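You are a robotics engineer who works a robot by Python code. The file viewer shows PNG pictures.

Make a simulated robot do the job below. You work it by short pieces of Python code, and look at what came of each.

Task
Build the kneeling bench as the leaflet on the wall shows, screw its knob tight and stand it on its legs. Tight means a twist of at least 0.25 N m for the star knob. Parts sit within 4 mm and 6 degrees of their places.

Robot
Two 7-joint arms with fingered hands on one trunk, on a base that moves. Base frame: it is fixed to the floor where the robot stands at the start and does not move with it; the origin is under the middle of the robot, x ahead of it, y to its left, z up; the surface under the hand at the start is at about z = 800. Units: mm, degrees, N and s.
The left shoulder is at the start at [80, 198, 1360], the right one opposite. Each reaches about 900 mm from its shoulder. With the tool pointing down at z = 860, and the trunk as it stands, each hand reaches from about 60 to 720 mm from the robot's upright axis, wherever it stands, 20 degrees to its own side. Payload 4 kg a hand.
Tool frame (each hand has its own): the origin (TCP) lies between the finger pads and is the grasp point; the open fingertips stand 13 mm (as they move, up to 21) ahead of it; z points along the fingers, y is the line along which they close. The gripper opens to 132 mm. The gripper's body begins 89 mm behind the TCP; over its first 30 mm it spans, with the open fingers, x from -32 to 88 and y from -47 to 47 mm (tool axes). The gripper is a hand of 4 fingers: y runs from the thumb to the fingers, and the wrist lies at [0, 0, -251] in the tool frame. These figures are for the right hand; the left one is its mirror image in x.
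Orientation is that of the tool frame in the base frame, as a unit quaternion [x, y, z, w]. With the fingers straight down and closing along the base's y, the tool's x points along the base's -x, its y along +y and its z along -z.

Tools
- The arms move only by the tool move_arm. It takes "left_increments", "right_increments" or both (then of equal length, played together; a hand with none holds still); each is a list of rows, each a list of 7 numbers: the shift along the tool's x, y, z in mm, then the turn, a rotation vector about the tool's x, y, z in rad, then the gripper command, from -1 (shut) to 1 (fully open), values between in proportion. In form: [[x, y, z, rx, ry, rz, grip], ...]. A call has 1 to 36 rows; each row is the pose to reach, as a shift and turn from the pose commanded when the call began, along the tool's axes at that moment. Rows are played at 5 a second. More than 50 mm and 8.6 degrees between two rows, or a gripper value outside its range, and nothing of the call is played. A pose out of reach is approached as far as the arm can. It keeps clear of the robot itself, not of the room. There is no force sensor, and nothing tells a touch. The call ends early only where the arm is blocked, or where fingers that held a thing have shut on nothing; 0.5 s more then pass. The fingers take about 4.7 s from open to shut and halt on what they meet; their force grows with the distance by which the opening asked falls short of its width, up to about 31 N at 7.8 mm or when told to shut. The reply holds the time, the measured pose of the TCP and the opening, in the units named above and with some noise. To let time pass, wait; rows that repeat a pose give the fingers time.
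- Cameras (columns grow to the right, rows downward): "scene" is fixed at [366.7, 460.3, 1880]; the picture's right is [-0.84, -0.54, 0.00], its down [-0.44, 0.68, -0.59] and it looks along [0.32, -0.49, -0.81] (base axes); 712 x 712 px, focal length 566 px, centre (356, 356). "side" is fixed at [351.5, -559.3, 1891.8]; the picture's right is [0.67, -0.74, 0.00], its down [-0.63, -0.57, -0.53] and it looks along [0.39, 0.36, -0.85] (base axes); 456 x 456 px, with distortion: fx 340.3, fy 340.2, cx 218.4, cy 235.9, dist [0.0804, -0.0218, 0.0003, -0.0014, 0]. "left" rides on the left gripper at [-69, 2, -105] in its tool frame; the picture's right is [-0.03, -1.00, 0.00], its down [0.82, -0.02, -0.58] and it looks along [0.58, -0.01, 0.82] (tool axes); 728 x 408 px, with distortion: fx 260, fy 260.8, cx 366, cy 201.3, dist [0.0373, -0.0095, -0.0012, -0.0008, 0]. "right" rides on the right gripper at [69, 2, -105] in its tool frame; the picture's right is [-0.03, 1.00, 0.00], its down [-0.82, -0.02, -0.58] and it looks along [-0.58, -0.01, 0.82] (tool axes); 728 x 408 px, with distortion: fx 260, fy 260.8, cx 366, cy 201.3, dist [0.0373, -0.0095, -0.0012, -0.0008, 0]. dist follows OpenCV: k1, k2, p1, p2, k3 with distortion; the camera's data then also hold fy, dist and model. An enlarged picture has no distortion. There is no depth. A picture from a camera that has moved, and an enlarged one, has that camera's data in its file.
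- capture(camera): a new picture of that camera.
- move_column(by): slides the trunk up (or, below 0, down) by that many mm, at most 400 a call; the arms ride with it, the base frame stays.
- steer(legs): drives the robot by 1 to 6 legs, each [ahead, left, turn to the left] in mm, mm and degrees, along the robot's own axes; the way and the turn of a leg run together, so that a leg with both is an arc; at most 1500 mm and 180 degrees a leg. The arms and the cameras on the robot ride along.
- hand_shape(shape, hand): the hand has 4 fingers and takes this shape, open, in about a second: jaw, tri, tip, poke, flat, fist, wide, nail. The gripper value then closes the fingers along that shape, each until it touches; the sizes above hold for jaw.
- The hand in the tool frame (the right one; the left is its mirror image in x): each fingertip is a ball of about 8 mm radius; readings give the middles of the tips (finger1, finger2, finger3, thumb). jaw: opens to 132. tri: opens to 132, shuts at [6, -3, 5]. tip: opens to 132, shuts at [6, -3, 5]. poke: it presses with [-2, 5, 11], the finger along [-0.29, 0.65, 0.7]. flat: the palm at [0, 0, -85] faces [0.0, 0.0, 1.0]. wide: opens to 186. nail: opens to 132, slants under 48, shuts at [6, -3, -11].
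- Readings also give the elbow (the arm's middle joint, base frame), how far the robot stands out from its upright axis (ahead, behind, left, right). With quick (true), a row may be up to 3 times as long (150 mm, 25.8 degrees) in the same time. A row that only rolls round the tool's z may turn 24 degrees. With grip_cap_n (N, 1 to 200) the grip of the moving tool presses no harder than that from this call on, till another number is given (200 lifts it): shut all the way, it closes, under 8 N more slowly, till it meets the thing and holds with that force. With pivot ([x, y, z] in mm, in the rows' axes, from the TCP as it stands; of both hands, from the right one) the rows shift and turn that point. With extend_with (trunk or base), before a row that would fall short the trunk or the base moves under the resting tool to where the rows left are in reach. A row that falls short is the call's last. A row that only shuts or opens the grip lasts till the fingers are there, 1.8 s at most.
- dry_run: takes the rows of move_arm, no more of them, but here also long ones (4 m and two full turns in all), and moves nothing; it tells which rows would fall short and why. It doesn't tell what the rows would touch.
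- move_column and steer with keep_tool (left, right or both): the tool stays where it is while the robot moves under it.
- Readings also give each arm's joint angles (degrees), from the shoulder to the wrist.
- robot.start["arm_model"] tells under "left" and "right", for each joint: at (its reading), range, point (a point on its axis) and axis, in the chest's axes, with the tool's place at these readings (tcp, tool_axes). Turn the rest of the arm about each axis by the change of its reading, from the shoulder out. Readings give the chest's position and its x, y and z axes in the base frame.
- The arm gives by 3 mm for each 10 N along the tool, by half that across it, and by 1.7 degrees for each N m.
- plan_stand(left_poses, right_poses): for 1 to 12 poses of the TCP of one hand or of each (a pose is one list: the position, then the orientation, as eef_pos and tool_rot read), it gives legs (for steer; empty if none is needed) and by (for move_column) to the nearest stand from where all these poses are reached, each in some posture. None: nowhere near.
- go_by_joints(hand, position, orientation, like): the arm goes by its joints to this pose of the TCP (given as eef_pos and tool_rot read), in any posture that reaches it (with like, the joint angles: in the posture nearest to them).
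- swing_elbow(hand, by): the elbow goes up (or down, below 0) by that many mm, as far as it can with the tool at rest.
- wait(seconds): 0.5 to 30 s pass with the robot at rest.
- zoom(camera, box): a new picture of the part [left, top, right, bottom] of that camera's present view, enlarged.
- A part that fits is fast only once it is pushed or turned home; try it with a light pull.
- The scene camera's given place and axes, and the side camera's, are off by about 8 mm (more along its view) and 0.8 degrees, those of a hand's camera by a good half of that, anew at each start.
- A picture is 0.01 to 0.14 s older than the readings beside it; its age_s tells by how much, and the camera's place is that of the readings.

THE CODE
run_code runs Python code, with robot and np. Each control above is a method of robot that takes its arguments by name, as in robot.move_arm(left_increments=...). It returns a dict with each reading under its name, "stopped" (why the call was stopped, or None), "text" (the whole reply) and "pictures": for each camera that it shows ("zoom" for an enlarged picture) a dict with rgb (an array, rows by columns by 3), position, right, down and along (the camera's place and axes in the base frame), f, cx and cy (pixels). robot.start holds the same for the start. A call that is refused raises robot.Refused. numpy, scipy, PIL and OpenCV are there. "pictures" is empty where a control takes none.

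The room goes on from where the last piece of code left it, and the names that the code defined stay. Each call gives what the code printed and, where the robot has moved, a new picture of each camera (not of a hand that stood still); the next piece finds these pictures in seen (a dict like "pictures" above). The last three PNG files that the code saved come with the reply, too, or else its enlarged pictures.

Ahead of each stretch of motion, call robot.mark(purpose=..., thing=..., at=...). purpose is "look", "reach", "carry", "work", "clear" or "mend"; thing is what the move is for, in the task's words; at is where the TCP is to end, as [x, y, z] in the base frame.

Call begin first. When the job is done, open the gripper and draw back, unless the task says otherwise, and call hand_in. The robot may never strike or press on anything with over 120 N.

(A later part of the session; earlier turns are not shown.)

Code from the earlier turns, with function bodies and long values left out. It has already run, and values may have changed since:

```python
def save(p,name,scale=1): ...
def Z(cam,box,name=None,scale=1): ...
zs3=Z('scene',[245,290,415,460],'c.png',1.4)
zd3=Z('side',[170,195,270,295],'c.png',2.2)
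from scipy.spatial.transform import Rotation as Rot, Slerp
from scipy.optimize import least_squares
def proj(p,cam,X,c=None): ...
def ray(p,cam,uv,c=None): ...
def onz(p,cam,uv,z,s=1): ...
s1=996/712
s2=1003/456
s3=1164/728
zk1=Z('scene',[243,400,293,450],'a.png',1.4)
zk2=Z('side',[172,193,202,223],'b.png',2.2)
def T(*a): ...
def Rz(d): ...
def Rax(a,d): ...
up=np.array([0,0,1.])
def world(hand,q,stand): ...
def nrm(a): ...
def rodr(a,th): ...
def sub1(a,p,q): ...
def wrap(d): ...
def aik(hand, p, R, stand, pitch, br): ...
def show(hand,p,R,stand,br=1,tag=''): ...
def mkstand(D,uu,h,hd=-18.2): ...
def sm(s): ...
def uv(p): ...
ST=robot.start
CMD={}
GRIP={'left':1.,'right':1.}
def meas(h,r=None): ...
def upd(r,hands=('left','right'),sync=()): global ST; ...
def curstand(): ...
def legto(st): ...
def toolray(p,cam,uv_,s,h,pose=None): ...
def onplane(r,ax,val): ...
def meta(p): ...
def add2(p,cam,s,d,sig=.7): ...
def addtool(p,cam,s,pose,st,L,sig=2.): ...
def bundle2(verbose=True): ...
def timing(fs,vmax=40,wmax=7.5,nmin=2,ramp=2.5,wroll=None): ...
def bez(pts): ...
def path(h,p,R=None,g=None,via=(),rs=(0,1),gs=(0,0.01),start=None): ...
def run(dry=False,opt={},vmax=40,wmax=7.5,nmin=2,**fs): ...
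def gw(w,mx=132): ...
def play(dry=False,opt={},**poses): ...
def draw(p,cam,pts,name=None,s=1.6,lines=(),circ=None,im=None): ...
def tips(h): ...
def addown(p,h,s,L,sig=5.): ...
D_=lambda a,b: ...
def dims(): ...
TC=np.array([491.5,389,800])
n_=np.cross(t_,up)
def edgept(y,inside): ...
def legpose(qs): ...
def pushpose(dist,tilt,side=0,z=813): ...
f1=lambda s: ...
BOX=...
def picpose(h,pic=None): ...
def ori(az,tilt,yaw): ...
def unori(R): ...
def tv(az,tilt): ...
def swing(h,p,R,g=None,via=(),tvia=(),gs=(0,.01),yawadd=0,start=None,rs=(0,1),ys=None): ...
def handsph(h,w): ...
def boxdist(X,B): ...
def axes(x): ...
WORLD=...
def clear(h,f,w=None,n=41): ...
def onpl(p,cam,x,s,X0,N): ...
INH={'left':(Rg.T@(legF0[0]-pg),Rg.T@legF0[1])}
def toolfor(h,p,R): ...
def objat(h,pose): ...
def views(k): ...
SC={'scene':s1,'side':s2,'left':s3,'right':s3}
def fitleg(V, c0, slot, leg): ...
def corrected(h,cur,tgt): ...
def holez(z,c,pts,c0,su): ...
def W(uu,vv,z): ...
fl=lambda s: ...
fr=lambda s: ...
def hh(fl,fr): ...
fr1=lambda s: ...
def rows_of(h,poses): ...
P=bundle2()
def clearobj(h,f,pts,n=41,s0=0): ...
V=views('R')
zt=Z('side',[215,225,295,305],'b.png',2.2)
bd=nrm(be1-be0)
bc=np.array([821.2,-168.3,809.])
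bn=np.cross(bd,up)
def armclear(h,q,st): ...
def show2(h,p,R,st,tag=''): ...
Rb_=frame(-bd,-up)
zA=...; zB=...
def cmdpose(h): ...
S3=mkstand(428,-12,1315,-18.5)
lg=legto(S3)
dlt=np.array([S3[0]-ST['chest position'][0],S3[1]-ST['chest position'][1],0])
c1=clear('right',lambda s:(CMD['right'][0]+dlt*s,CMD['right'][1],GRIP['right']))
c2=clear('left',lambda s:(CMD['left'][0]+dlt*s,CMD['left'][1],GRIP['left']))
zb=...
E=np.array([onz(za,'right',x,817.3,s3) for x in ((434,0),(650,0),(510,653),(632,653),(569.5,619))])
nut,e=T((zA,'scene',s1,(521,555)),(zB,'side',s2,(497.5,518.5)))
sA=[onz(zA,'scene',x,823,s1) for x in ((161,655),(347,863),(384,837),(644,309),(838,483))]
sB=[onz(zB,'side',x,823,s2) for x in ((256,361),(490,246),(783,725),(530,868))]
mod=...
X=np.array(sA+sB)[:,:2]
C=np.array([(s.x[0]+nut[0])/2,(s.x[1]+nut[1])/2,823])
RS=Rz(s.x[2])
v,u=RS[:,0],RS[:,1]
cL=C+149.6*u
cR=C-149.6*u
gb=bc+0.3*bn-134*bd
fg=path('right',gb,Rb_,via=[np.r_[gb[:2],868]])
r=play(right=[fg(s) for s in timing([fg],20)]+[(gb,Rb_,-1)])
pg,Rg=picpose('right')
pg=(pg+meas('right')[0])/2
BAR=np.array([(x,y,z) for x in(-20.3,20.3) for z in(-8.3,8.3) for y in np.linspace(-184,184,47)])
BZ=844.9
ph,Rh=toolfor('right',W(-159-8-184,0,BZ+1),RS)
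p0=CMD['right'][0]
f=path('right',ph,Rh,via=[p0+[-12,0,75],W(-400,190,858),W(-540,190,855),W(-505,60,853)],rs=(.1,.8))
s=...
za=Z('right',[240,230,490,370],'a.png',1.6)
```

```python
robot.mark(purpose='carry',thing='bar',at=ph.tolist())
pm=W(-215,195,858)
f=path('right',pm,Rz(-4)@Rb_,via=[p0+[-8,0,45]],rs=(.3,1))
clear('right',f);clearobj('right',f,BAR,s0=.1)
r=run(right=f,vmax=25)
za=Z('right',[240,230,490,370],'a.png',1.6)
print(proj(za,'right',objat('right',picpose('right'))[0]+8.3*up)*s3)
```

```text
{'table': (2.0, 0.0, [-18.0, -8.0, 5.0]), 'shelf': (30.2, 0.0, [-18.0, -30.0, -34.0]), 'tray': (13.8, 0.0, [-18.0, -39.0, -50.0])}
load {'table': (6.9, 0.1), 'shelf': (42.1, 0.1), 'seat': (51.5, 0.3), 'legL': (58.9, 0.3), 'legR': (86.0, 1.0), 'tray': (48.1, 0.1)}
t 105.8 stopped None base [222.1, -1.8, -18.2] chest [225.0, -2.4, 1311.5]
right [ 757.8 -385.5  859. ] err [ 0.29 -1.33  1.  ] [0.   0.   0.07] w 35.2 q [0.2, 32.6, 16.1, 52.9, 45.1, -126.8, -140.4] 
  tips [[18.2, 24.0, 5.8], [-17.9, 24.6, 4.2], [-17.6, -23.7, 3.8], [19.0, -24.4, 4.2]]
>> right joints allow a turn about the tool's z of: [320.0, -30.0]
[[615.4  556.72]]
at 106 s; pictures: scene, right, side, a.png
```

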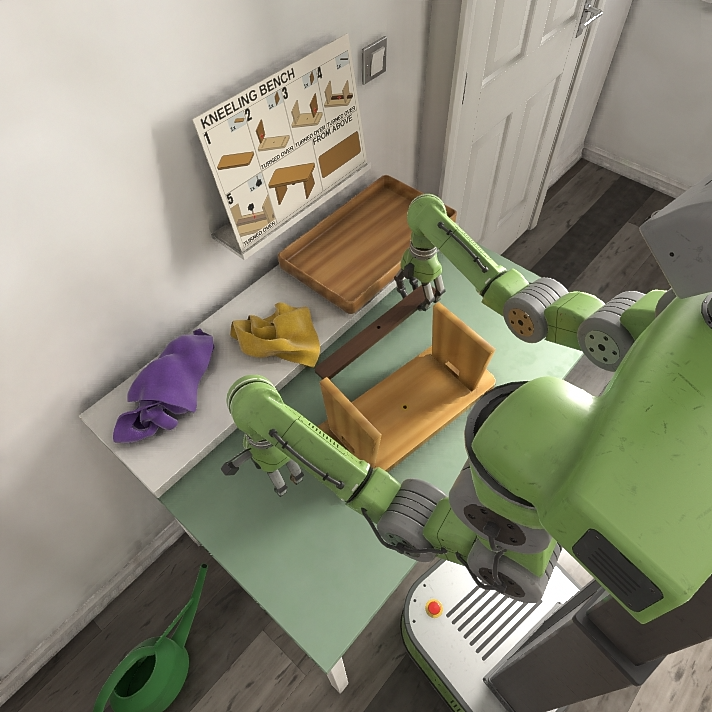

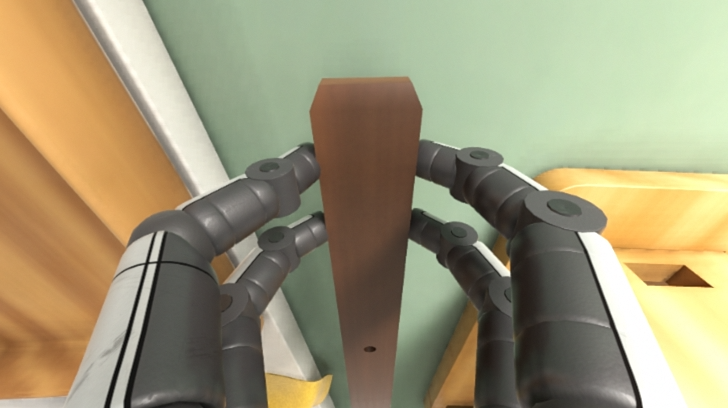

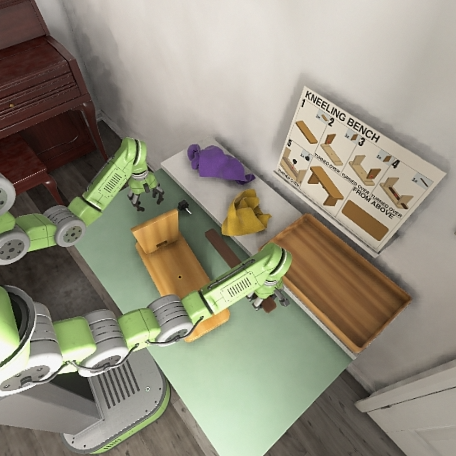

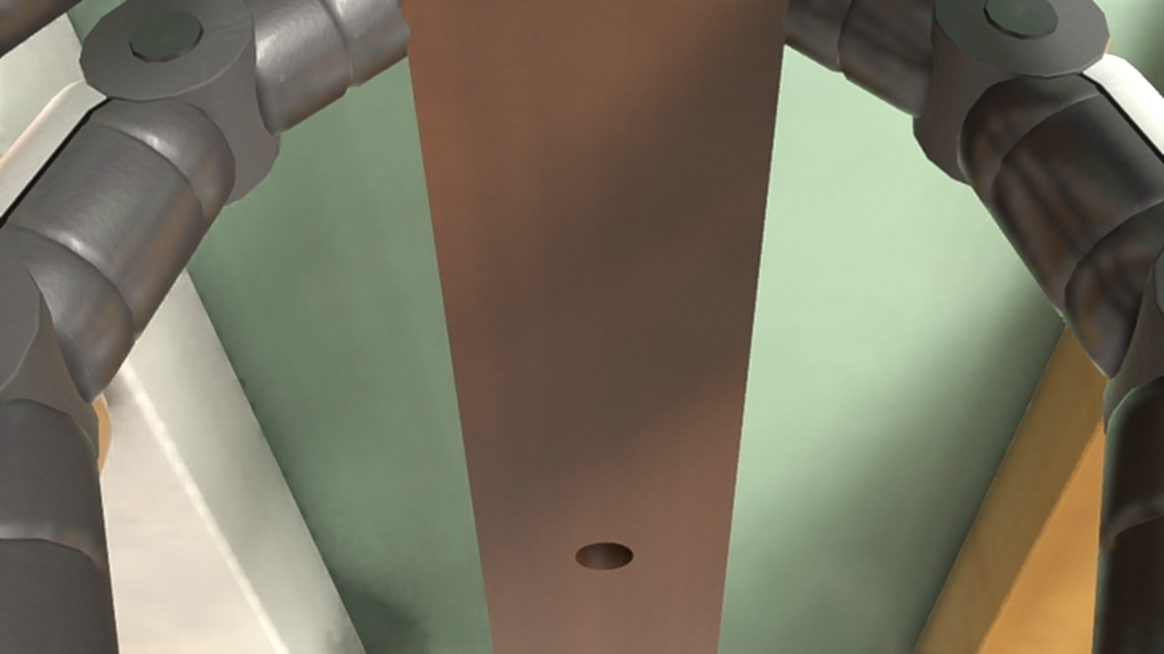

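```python
a_,B_=INH['right'];dR=Rax([0,1,0],0.7);print(dR@a_);INH['right']=(dR@a_,dR@B_)
ph,Rh=toolfor('right',W(-159-9-184,0,BZ),RS);p0=CMD['right'][0]
f0=path('right',ph,Rh,via=[W(-370,170,862),W(-510,110,860),W(-502,25,855)],rs=(0,.5))
def f(s):
    p,R,g=f0(s);return p,Rz(-12*np.sin(np.pi*min(1,s/.97))**2)@R,g
clear('right',f);o=clearobj('right',f,BAR);clearobj('right',lambda s:f(.9*s),BAR)
for s in np.linspace(0,1,7): show('right',*f(s)[:2],curstand(),-1,str(uv(f(s)[0])))
if min(x[0] for x in o.values())>8:
    r=run(right=f,vmax=32,wmax=4)
    V=views('R');save(V['scene'],'a.png',1.4);save(V['side'],'b.png',2.2);V['right']=Z('right',[300,329,440,408],'c.png',1.6)
```

```text
[-136.82    1.01    9.9 ]
{'table': (39.3, 1.0, [18.0, -8.0, 5.0])}
load {'table': (36.1, 1.0), 'shelf': (50.0, 0.0), 'seat': (13.6, 1.0), 'legL': (76.7, 0.0), 'legR': (7.1, 0.68), 'tray': (65.9, 0.33)}
load {'table': (36.9, 0.0), 'shelf': (50.0, 0.0), 'seat': (14.5, 1.0), 'legL': (76.7, 0.0), 'legR': (7.1, 0.75), 'tray': (65.7, 0.35)}
[-215.  195.] [ 758. -384.  858.] pitch (-12, 3) best -12 [  -0.   35.   11.   57.   45. -128. -140.] 32
[-314.  173.] [ 707. -471.  860.] pitch (-15, 3) best -15 [  11.   35.    4.   66.   49. -133. -142.] 30
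[-395.  141.] [ 651. -540.  860.] pitch (-15, 3) best -15 [  20.   29.   14.   62.   49. -133. -144.] 28
[-453.  102.] [ 597. -583.  859.] pitch (-18, 3) best -15 [  28.   23.   22.   59.   50. -133. -147.] 25
[-485.   62.] [ 549. -602.  857.] pitch (-18, 0) best -18 [  33.   22.   17.   69.   54. -139. -152.] 20
[-494.   26.] [ 512. -599.  855.] pitch (-21, -12) best -21 [  37.   20.   12.   79.   59. -145. -157.] 15
[-489.    1.] [ 490. -587.  853.] pitch (-24, -15) best -21 [  38.   10.   25.   76.   59. -145. -160.] 12
at 106 s; pictures: none, as the robot has not moved
```

```python
f0=path('right',ph,Rh,via=[W(-385,170,862),W(-530,110,860),W(-510,20,855)],rs=(0,.5))
o=clearobj('right',f,BAR);clearobj('right',lambda s:f(.85*s),BAR)
if min(x[0] for x in o.values())>8:
    r=run(right=f,vmax=32,wmax=4)
    V=views('R');save(V['scene'],'a.png',1.4);save(V['side'],'b.png',2.2);V['right']=Z('right',[300,329,440,408],'c.png',1.6)
```

```text
load {'table': (36.1, 1.0), 'shelf': (50.0, 0.0), 'seat': (13.6, 1.0), 'legL': (76.7, 0.0), 'legR': (9.4, 1.0), 'tray': (66.0, 0.0)}
load {'table': (36.9, 0.0), 'shelf': (50.0, 0.0), 'seat': (15.1, 1.0), 'legL': (76.7, 0.0), 'legR': (17.4, 0.78), 'tray': (66.0, 0.0)}
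t 109.7 stopped None base [222.0, -1.8, -18.2] chest [224.5, -3.2, 1311.4]
right [ 489.3 -587.6  856.1] err [-0.57 -0.87  3.04] [ 0.2   0.23 -0.25] w 35.2 q [38.0, 9.2, 27.2, 74.8, 59.4, -146.4, -159.4] 
  tips [[18.2, 24.0, 5.8], [-17.9, 24.6, 4.2], [-17.6, -23.7, 3.8], [19.0, -24.4, 4.2]]
>> right joints allow a turn about the tool's z of: [350.0, -10.0]
at 110 s; pictures: scene, right, side, a.png, b.png, c.png
```

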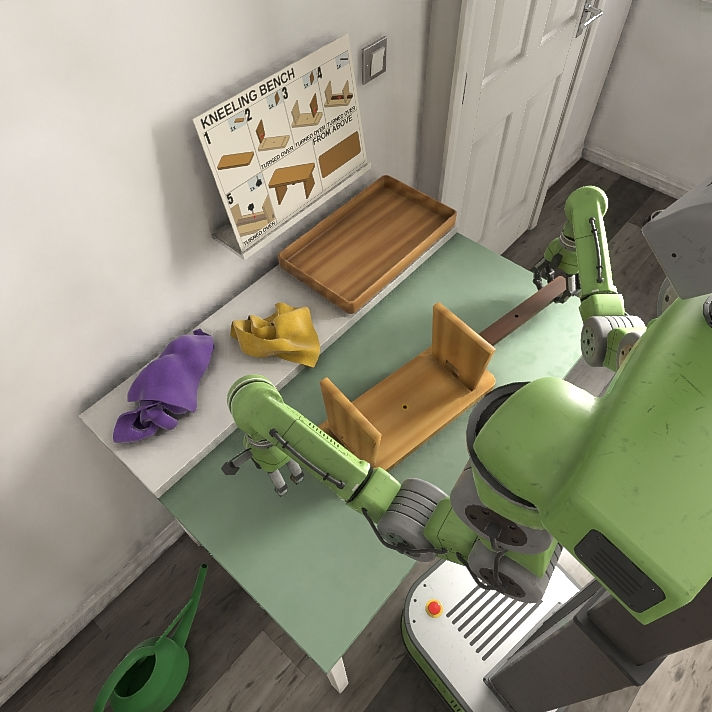

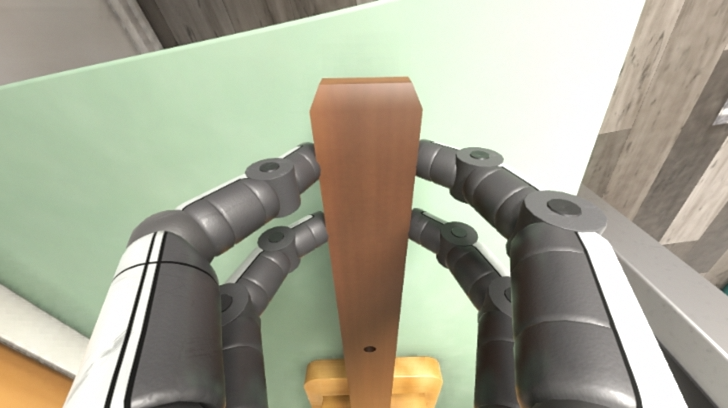

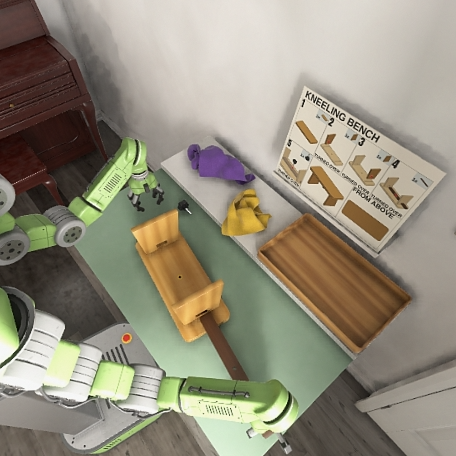

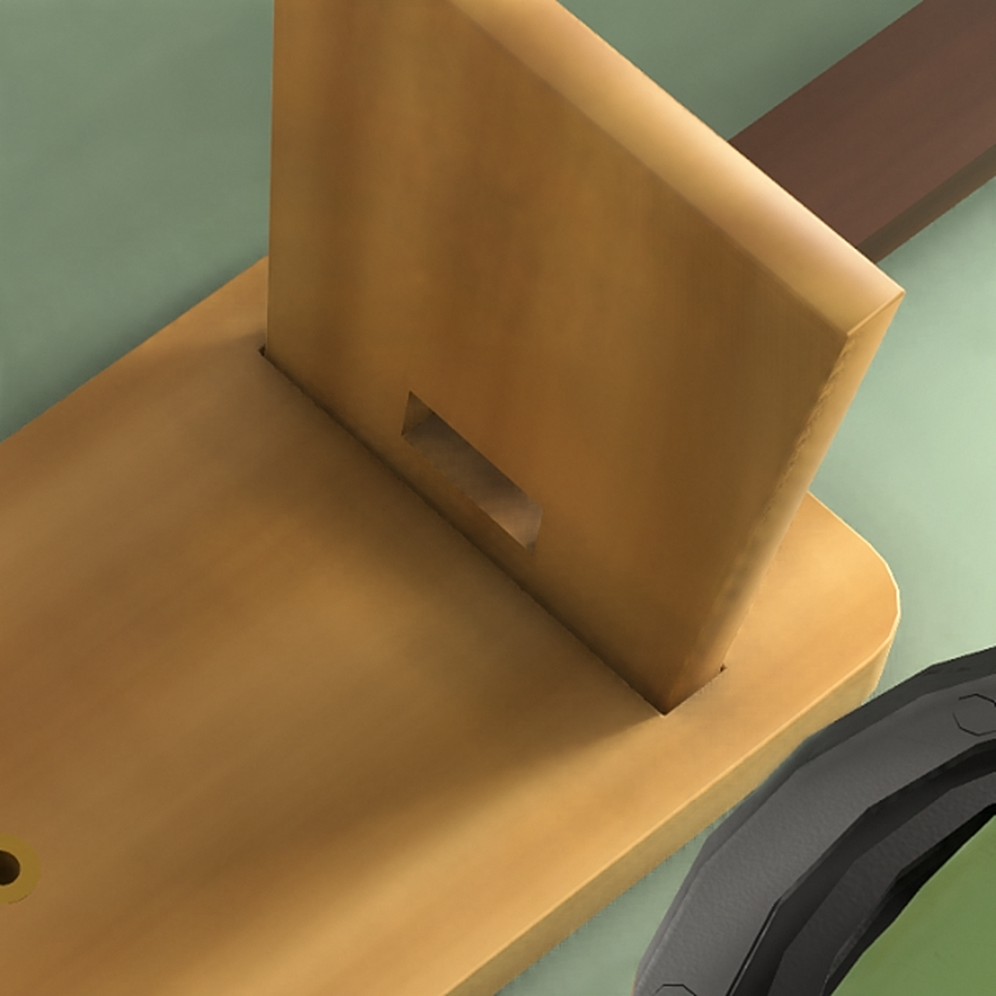

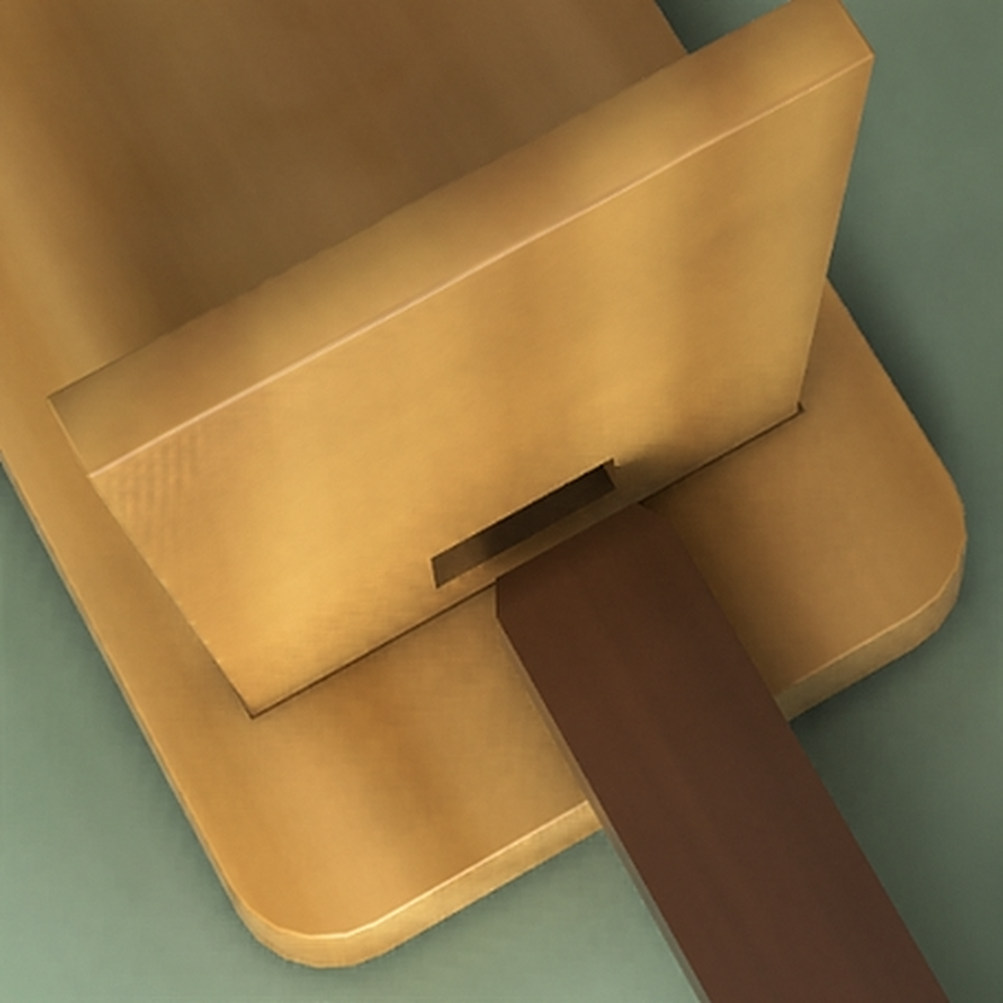

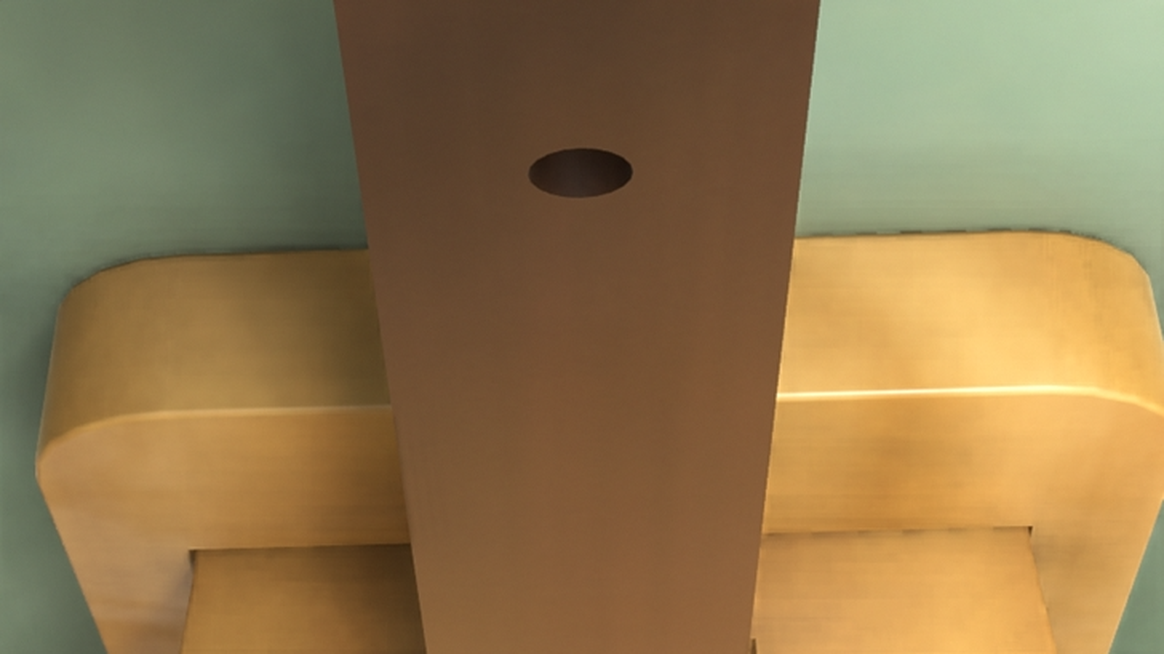

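```python
w1=Z('scene',[475,262,575,362],'a.png',1.4);w2=Z('side',[205,340,269,404],'b.png',2.2);w3=Z('right',[280,60,460,160],'c.png',1.6)
```

```text
at 110 s; pictures: a.png, b.png, c.png
```

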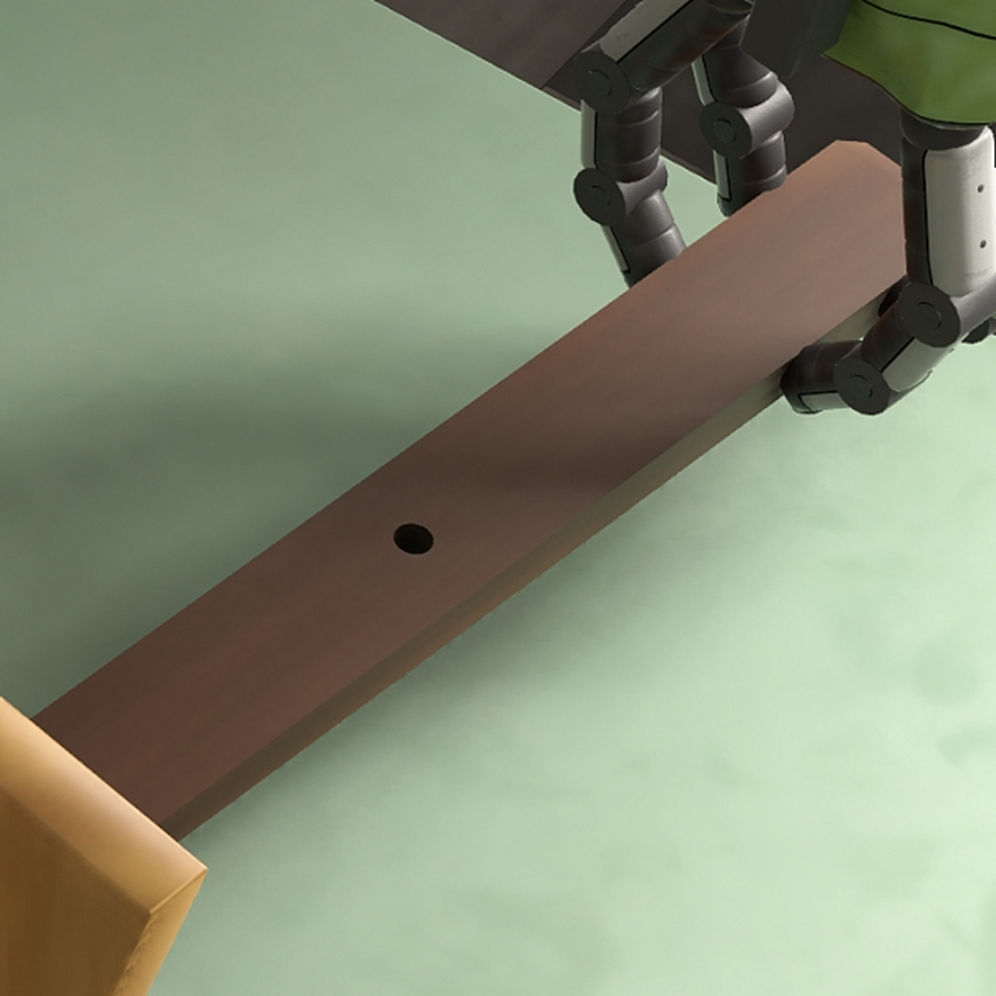

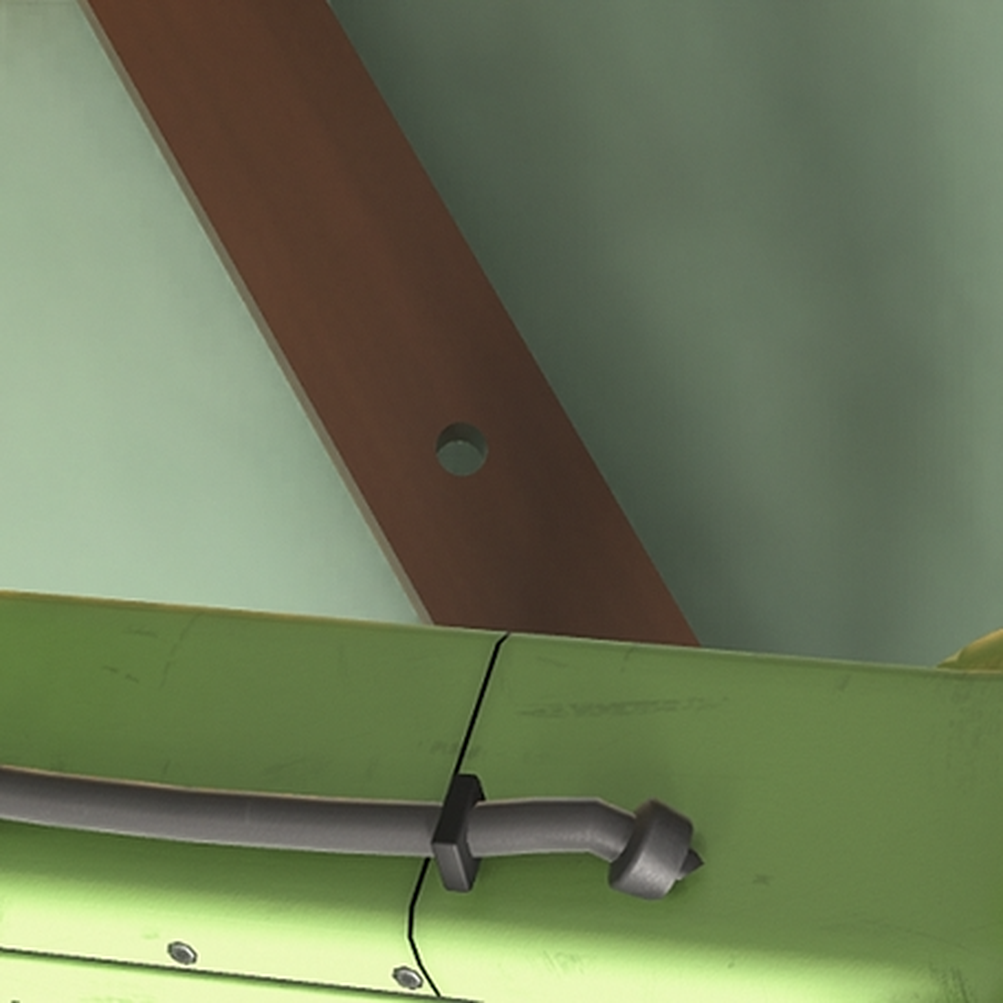

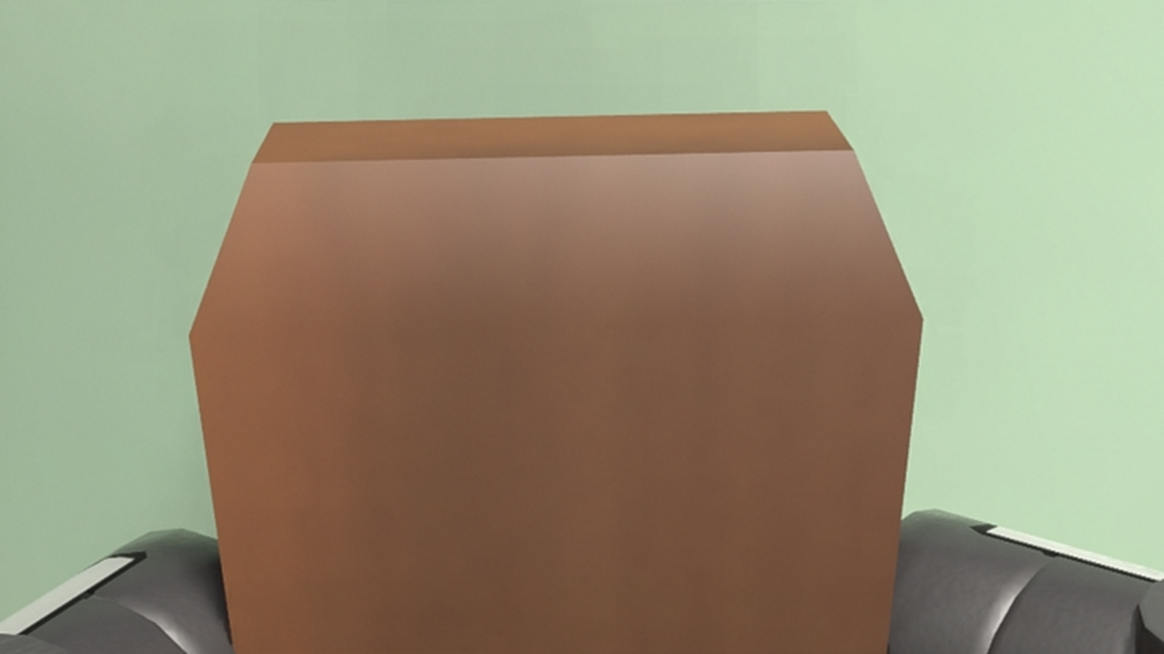

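```python
def barpt(k,d):
    Lh,w,cl,we,dz=d
    if k=='h': return np.array([0,0,8.3])
    kind,sy,sx=k
    return np.array([sx*we,sy*Lh,8.3-dz]) if kind=='e' else np.array([sx*w,sy*(Lh-cl),8.3])
ob0=[(zd3,'side',{('e',1,-1):(220,270),('e',1,1):(288,228),('c',1,1):(306,231),('c',-1,1):(929,889),('e',-1,1):(933,910),('e',-1,-1):(863,961),'h':(556,567)}),
(zk1,'scene',{('e',1,1):(844,95)}),(zk2,'side',{('e',1,1):(888,824),('e',1,-1):(666,967),('c',1,1):(951,835)}),
(zs3,'scene',{'h':(597,392),('c',-1,1):(843,114),('e',-1,1):(864,113),('e',-1,-1):(921,151)}),(zt,'side',{('c',-1,1):(597,726),('e',-1,1):(603,760),('e',-1,-1):(514,828),'h':(131,332)})]
ob1=[(V['side'],'side',{('e',1,-1):(497,578),('e',1,1):(640,502),('c',1,1):(668,521)}),(w1,'scene',{'h':(413.5,538.5),('c',-1,1):(836,140),('e',-1,1):(867,143)}),(w2,'side',{'h':(461.5,449)}),
(V['right'],'right',{'h':(580.5,173)}),(w3,'right',{('e',-1,1):(252,163),('e',-1,-1):(853,150),('c',-1,1):(189,336),('c',-1,-1):(923,319)})]
def rres(p,c,X,px,off=0): t,d=ray(p,c,np.array(px)/SC[c]);return np.cross(X-t-off,d)
def resb(x):
    r=[];d=x[:5]
    for ob,p,R in ((ob0,x[5:8],Rz(x[8])),(ob1,C+RS@x[9:12],RS@Rot.from_rotvec(np.radians(x[12:15])).as_matrix())):
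        for z,c,pts in ob:
            for k,px in pts.items(): r+=list(rres(z,c,p+R@barpt(k,d),px,x[15:18] if c=='right' else 0)/(.15 if c=='right' else .35))
    return np.r_[r,x[15:18]/1.5]
s=least_squares(resb,np.r_[184,20.3,9,16.3,3,821,-168,809,-9,0,-352,22,0,0,0,0,0,0]);x=s.x;sd=np.sqrt(np.diag(np.linalg.inv(s.jac.T@s.jac)))
print('dims',x[:5],'init',x[5:9],'now',x[9:12],x[12:15],'cam',x[15:],'sd',sd[9:15],np.abs(s.fun).max());BD=x[:5]
bp,bR=C+RS@x[9:12],RS@Rot.from_rotvec(np.radians(x[12:15])).as_matrix();print('tip',RS.T@(bp+bR@[0,BD[0],0]-C))
o=objat('right',meas('right'));print('by readings',RS.T@(o[0]-C),np.degrees(Rot.from_matrix(RS.T@o[1]).as_rotvec()))
def fithole(obs,u0):
    def res(x): return np.concatenate([rres(z,c,C+RS@(x[:3]+[sv*x[3],su*8.8,sz*x[4]]),px) for z,c,su,pts in obs for (sv,sz),px in zip(((-1,1),(1,1),(1,-1),(-1,-1)),pts) if px])
    s=least_squares(res,[0,u0,22,21,9]);print('hole',s.x,np.abs(s.fun).max());return s.x[:3]
hR=fithole([(V['side'],'side',-1,[(431,559),(614,457),(615,490),(436,590)]),(V['scene'],'scene',1,[(543,509),(410,391),(401,434),(535,555)])],-150)
hL=fithole([(zB,'side',-1,[(325,288),(405,251),(408,270),(330,307)]),(zb,'left',1,[(356,431),(467,433),(468,390),(363,387)])],150)
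```

```text
dims [184.57  19.95   7.75  16.03   3.14] init [ 821.49 -168.04  808.04   -9.02] now [   1.79 -353.54   26.43] [-0.49 -0.27 -0.63] cam [-1.79 -0.75 -1.46] sd [0.17 0.19 0.35 0.12 0.77 0.04] 4.949449196151851
tip [   3.81 -168.99   24.85]
by readings [   0.27 -352.99   25.22] [ 0.12  0.28 -0.25]
hole [  -0.67 -149.96   22.04   21.16    8.99] 0.5349206976104313
hole [  0.72 150.2   20.79  21.52   9.43] 0.876533478034986
at 110 s; pictures: none, as the robot has not moved
```

```python
RB=RS@Rz(-0.15)@Rax([0,1,0],-.15)
def barat(uc): return C+RS@[-0.6+(uc+150)*0.0026,uc,21.75],RB
p1,R1=corrected('right',(bp,bR),barat(-349));p2,R2=corrected('right',(bp,bR),barat(-342))
f=path('right',p2,R2,via=[p1,p1],rs=(0,.5))
r=run(right=f,vmax=5,nmin=5);UC=-342
V=views('R');save(V['side'],'a.png',2.2);w1=Z('scene',[475,262,575,362],'b.png',1.4);w2=Z('side',[205,340,269,404],'c.png',2.2)
```

```text
t 111.0 stopped None base [222.1, -1.8, -18.2] chest [224.6, -3.1, 1311.4]
right [ 491.4 -576.6  849.7] err [-0.27 -1.38  2.48] [ 0.08  0.13 -0.15] w 35.2 q [37.3, 7.8, 27.0, 75.8, 59.2, -145.6, -159.7] 
  tips [[18.2, 24.0, 5.8], [-17.9, 24.6, 4.2], [-17.6, -23.7, 3.8], [19.0, -24.4, 4.2]]
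>> right joints allow a turn about the tool's z of: [350.0, -10.0]
at 111 s; pictures: scene, right, side, a.png, b.png, c.png
```

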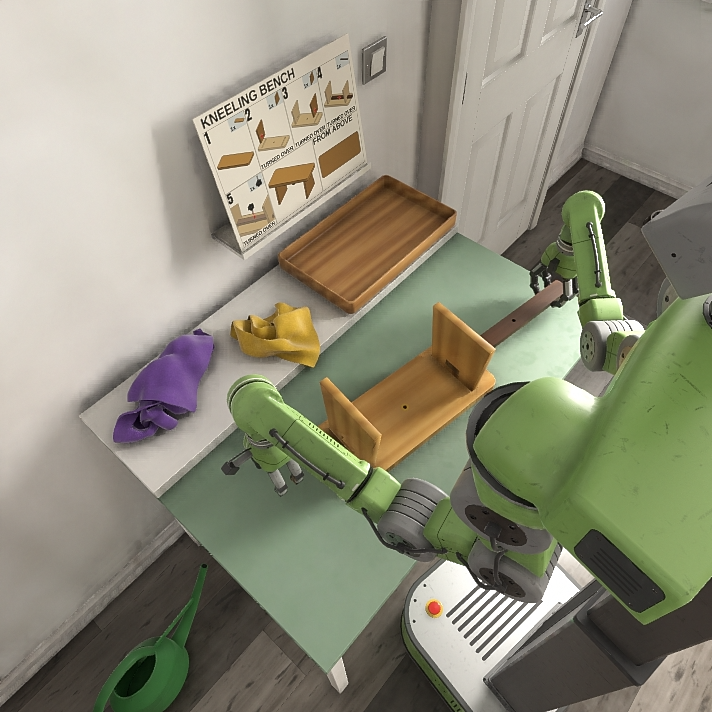

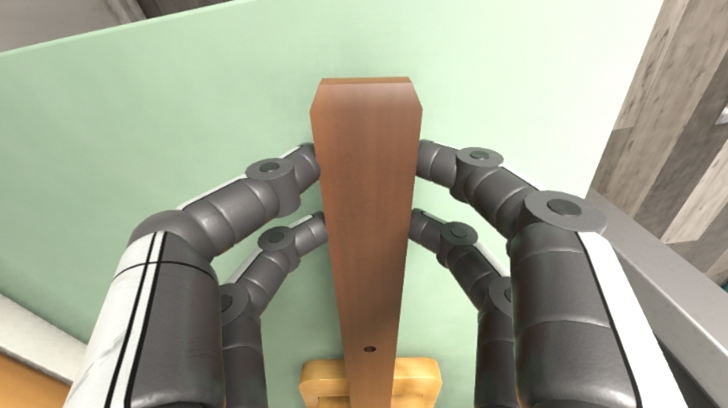

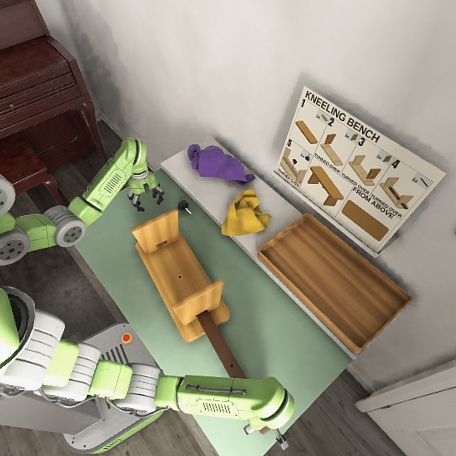

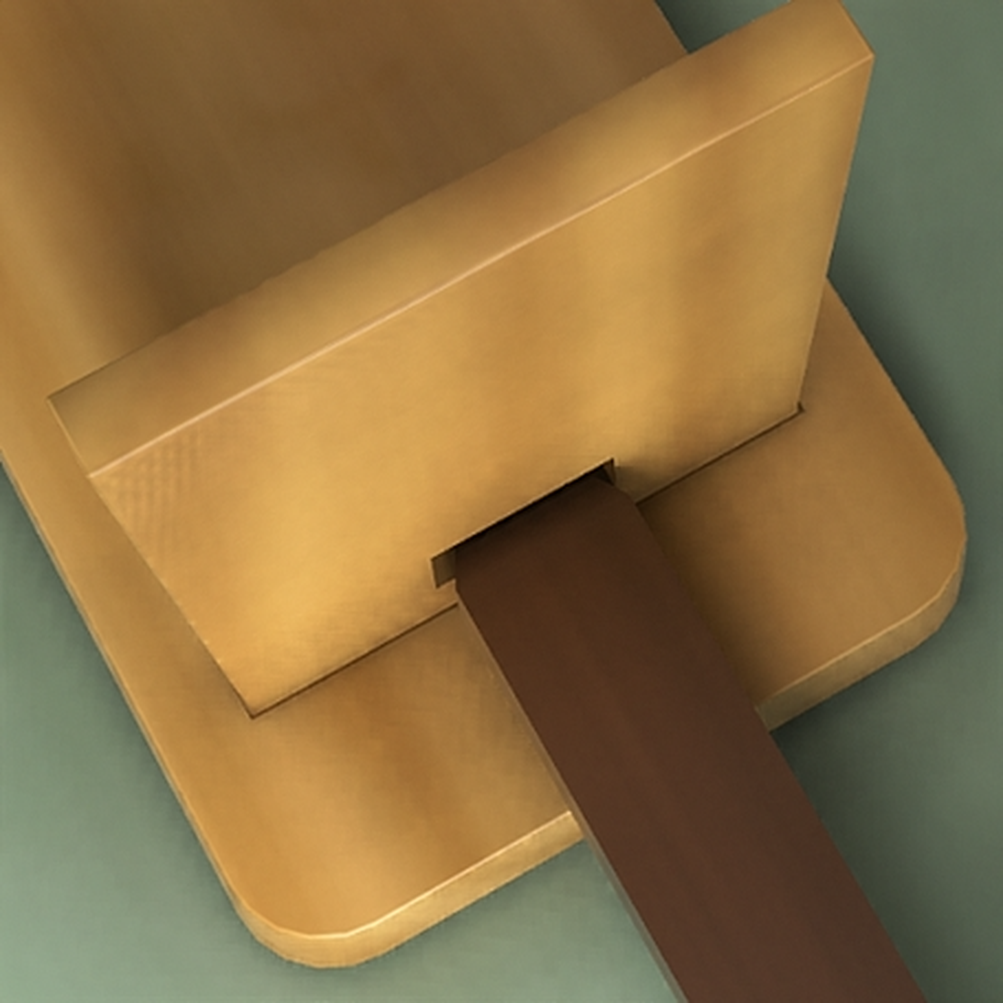

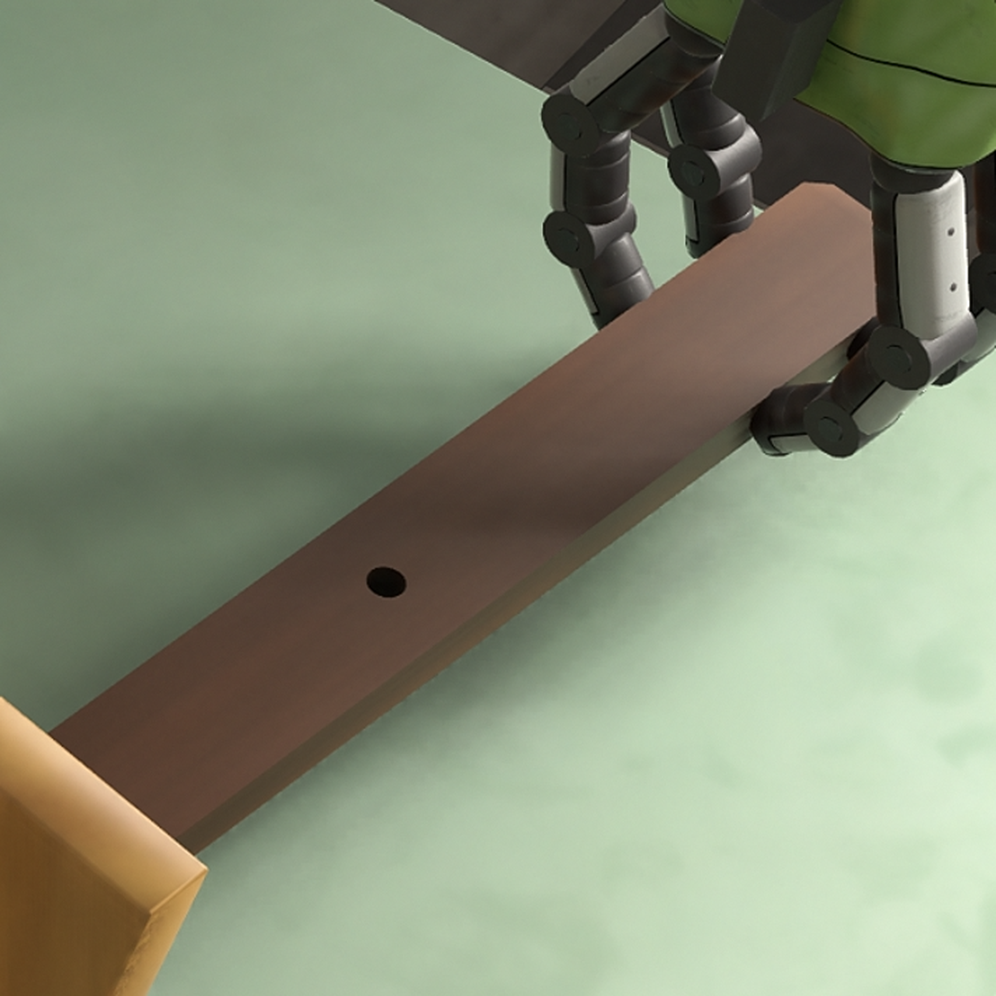

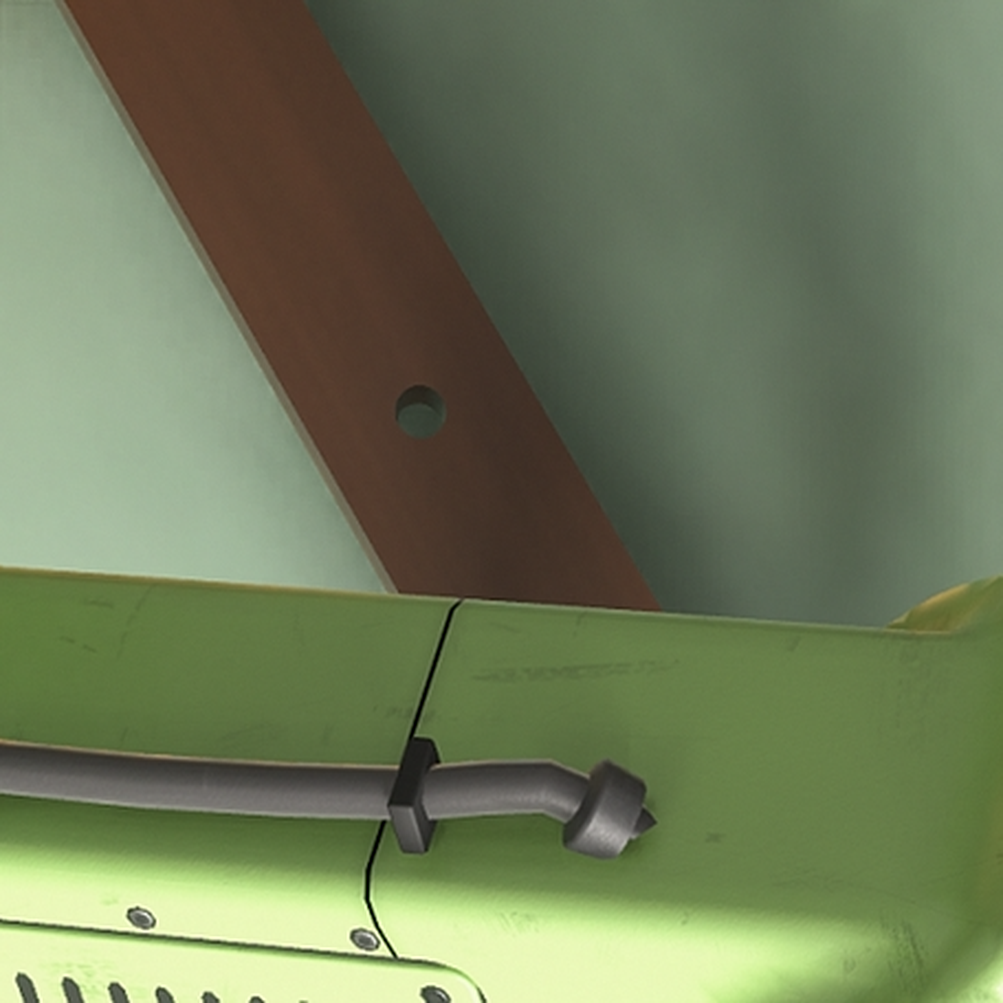

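```python
import inspect
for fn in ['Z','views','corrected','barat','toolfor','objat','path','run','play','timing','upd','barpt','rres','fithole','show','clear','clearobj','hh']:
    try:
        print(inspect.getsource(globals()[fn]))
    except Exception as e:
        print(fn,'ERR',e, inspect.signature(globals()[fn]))
print(UC, CMD, GRIP, BD)
```

```text
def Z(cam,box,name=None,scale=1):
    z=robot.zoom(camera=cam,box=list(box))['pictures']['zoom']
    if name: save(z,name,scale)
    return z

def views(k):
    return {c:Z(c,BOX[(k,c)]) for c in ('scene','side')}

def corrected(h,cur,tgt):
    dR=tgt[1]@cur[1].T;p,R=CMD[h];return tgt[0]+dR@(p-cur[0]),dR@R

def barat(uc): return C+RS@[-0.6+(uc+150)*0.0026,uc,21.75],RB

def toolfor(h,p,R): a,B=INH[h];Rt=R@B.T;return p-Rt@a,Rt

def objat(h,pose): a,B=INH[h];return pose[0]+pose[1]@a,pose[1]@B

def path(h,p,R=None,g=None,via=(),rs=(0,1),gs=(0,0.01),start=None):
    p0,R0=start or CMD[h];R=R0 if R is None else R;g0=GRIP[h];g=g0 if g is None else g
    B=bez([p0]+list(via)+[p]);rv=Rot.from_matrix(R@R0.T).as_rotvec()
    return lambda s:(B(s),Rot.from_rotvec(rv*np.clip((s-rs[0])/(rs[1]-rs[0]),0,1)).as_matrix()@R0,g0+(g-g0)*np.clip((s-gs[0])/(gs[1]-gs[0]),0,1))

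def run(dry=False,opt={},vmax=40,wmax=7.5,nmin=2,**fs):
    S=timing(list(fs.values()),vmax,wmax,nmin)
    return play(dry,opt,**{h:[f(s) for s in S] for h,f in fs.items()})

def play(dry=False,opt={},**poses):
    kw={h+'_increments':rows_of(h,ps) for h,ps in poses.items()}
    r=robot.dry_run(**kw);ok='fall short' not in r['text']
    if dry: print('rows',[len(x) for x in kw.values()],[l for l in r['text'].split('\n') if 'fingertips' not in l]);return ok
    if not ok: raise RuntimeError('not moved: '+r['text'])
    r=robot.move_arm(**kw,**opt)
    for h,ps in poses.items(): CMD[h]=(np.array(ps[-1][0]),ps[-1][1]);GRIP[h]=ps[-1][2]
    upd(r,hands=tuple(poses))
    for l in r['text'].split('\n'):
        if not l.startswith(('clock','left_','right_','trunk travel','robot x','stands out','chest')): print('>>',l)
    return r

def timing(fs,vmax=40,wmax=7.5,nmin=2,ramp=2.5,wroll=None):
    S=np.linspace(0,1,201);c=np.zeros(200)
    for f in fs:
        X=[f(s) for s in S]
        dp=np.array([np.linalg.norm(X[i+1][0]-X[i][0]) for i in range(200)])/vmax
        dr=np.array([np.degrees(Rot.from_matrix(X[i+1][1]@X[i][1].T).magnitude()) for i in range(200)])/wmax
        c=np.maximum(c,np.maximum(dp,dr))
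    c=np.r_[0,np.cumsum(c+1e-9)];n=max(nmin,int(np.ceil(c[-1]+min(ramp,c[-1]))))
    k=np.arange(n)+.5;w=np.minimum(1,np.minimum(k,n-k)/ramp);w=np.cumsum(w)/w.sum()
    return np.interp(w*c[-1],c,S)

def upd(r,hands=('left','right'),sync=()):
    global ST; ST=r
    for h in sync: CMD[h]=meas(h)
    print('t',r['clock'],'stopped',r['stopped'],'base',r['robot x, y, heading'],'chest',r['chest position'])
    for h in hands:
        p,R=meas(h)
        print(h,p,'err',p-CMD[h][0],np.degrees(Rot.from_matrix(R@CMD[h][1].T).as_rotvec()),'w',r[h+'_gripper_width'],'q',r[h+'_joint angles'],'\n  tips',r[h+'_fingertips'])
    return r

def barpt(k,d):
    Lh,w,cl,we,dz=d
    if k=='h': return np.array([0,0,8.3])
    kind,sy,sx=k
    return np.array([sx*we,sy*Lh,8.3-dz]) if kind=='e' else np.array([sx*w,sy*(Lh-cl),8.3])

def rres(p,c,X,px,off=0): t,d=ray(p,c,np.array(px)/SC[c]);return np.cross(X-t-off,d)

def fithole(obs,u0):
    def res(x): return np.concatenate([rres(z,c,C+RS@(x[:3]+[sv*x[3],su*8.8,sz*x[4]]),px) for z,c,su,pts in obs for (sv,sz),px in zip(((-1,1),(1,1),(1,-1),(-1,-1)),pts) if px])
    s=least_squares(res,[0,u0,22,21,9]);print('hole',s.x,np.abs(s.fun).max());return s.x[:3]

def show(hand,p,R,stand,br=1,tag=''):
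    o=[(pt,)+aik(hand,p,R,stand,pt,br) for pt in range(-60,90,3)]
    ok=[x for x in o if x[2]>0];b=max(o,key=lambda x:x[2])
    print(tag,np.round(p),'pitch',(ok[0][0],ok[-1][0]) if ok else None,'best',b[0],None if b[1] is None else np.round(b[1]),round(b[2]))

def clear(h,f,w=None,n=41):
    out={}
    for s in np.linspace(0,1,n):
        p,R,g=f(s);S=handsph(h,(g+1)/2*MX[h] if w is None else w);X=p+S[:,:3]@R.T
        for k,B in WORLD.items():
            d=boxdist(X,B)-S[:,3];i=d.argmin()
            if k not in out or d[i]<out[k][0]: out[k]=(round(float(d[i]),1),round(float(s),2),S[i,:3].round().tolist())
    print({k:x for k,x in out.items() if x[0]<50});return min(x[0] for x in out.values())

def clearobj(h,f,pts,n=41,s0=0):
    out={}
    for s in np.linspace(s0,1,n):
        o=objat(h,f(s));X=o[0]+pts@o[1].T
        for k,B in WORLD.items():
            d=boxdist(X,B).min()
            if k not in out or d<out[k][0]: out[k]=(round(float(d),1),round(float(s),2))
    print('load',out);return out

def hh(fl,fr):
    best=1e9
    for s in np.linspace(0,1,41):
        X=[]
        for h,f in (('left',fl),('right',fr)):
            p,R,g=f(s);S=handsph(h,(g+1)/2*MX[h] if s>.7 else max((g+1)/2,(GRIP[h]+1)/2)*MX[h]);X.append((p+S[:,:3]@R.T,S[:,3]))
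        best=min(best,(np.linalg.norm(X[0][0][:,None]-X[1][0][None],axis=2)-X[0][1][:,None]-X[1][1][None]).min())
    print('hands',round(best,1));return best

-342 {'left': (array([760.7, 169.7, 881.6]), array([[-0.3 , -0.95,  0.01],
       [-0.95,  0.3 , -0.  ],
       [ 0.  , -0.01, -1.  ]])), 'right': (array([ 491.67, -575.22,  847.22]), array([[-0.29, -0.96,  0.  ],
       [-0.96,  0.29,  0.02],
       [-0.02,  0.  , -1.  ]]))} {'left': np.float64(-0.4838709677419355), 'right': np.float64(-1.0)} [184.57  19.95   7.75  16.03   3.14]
at 111 s; pictures: none, as the robot has not moved
```

```python
print(BOX)
V=views('R')
save(V['scene'],'s1',1.4);save(V['side'],'s2',2.2)
hr=robot.capture(camera='right')['pictures']['right'];save(hr,'s3',1.6)
print(INH['right'],RB)
```

```text
{('L', 'scene'): [305, 395, 405, 495], ('L', 'side'): [130, 215, 194, 279], ('R', 'scene'): [405, 320, 505, 420], ('R', 'side'): [168, 280, 232, 344]}
Traceback (most recent call last):
  File "code83", line 3, in <module>
    save(V['scene'],'s1',1.4);save(V['side'],'s2',2.2)
    ~~~~^^^^^^^^^^^^^^^^^^^^^
  File "code1", line 7, in save
    im.save(name)
    ~~~~~~~^^^^^^
ValueError: unknown file extension:
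at 111 s; pictures: 297_zoom.png, 298_zoom.png
```

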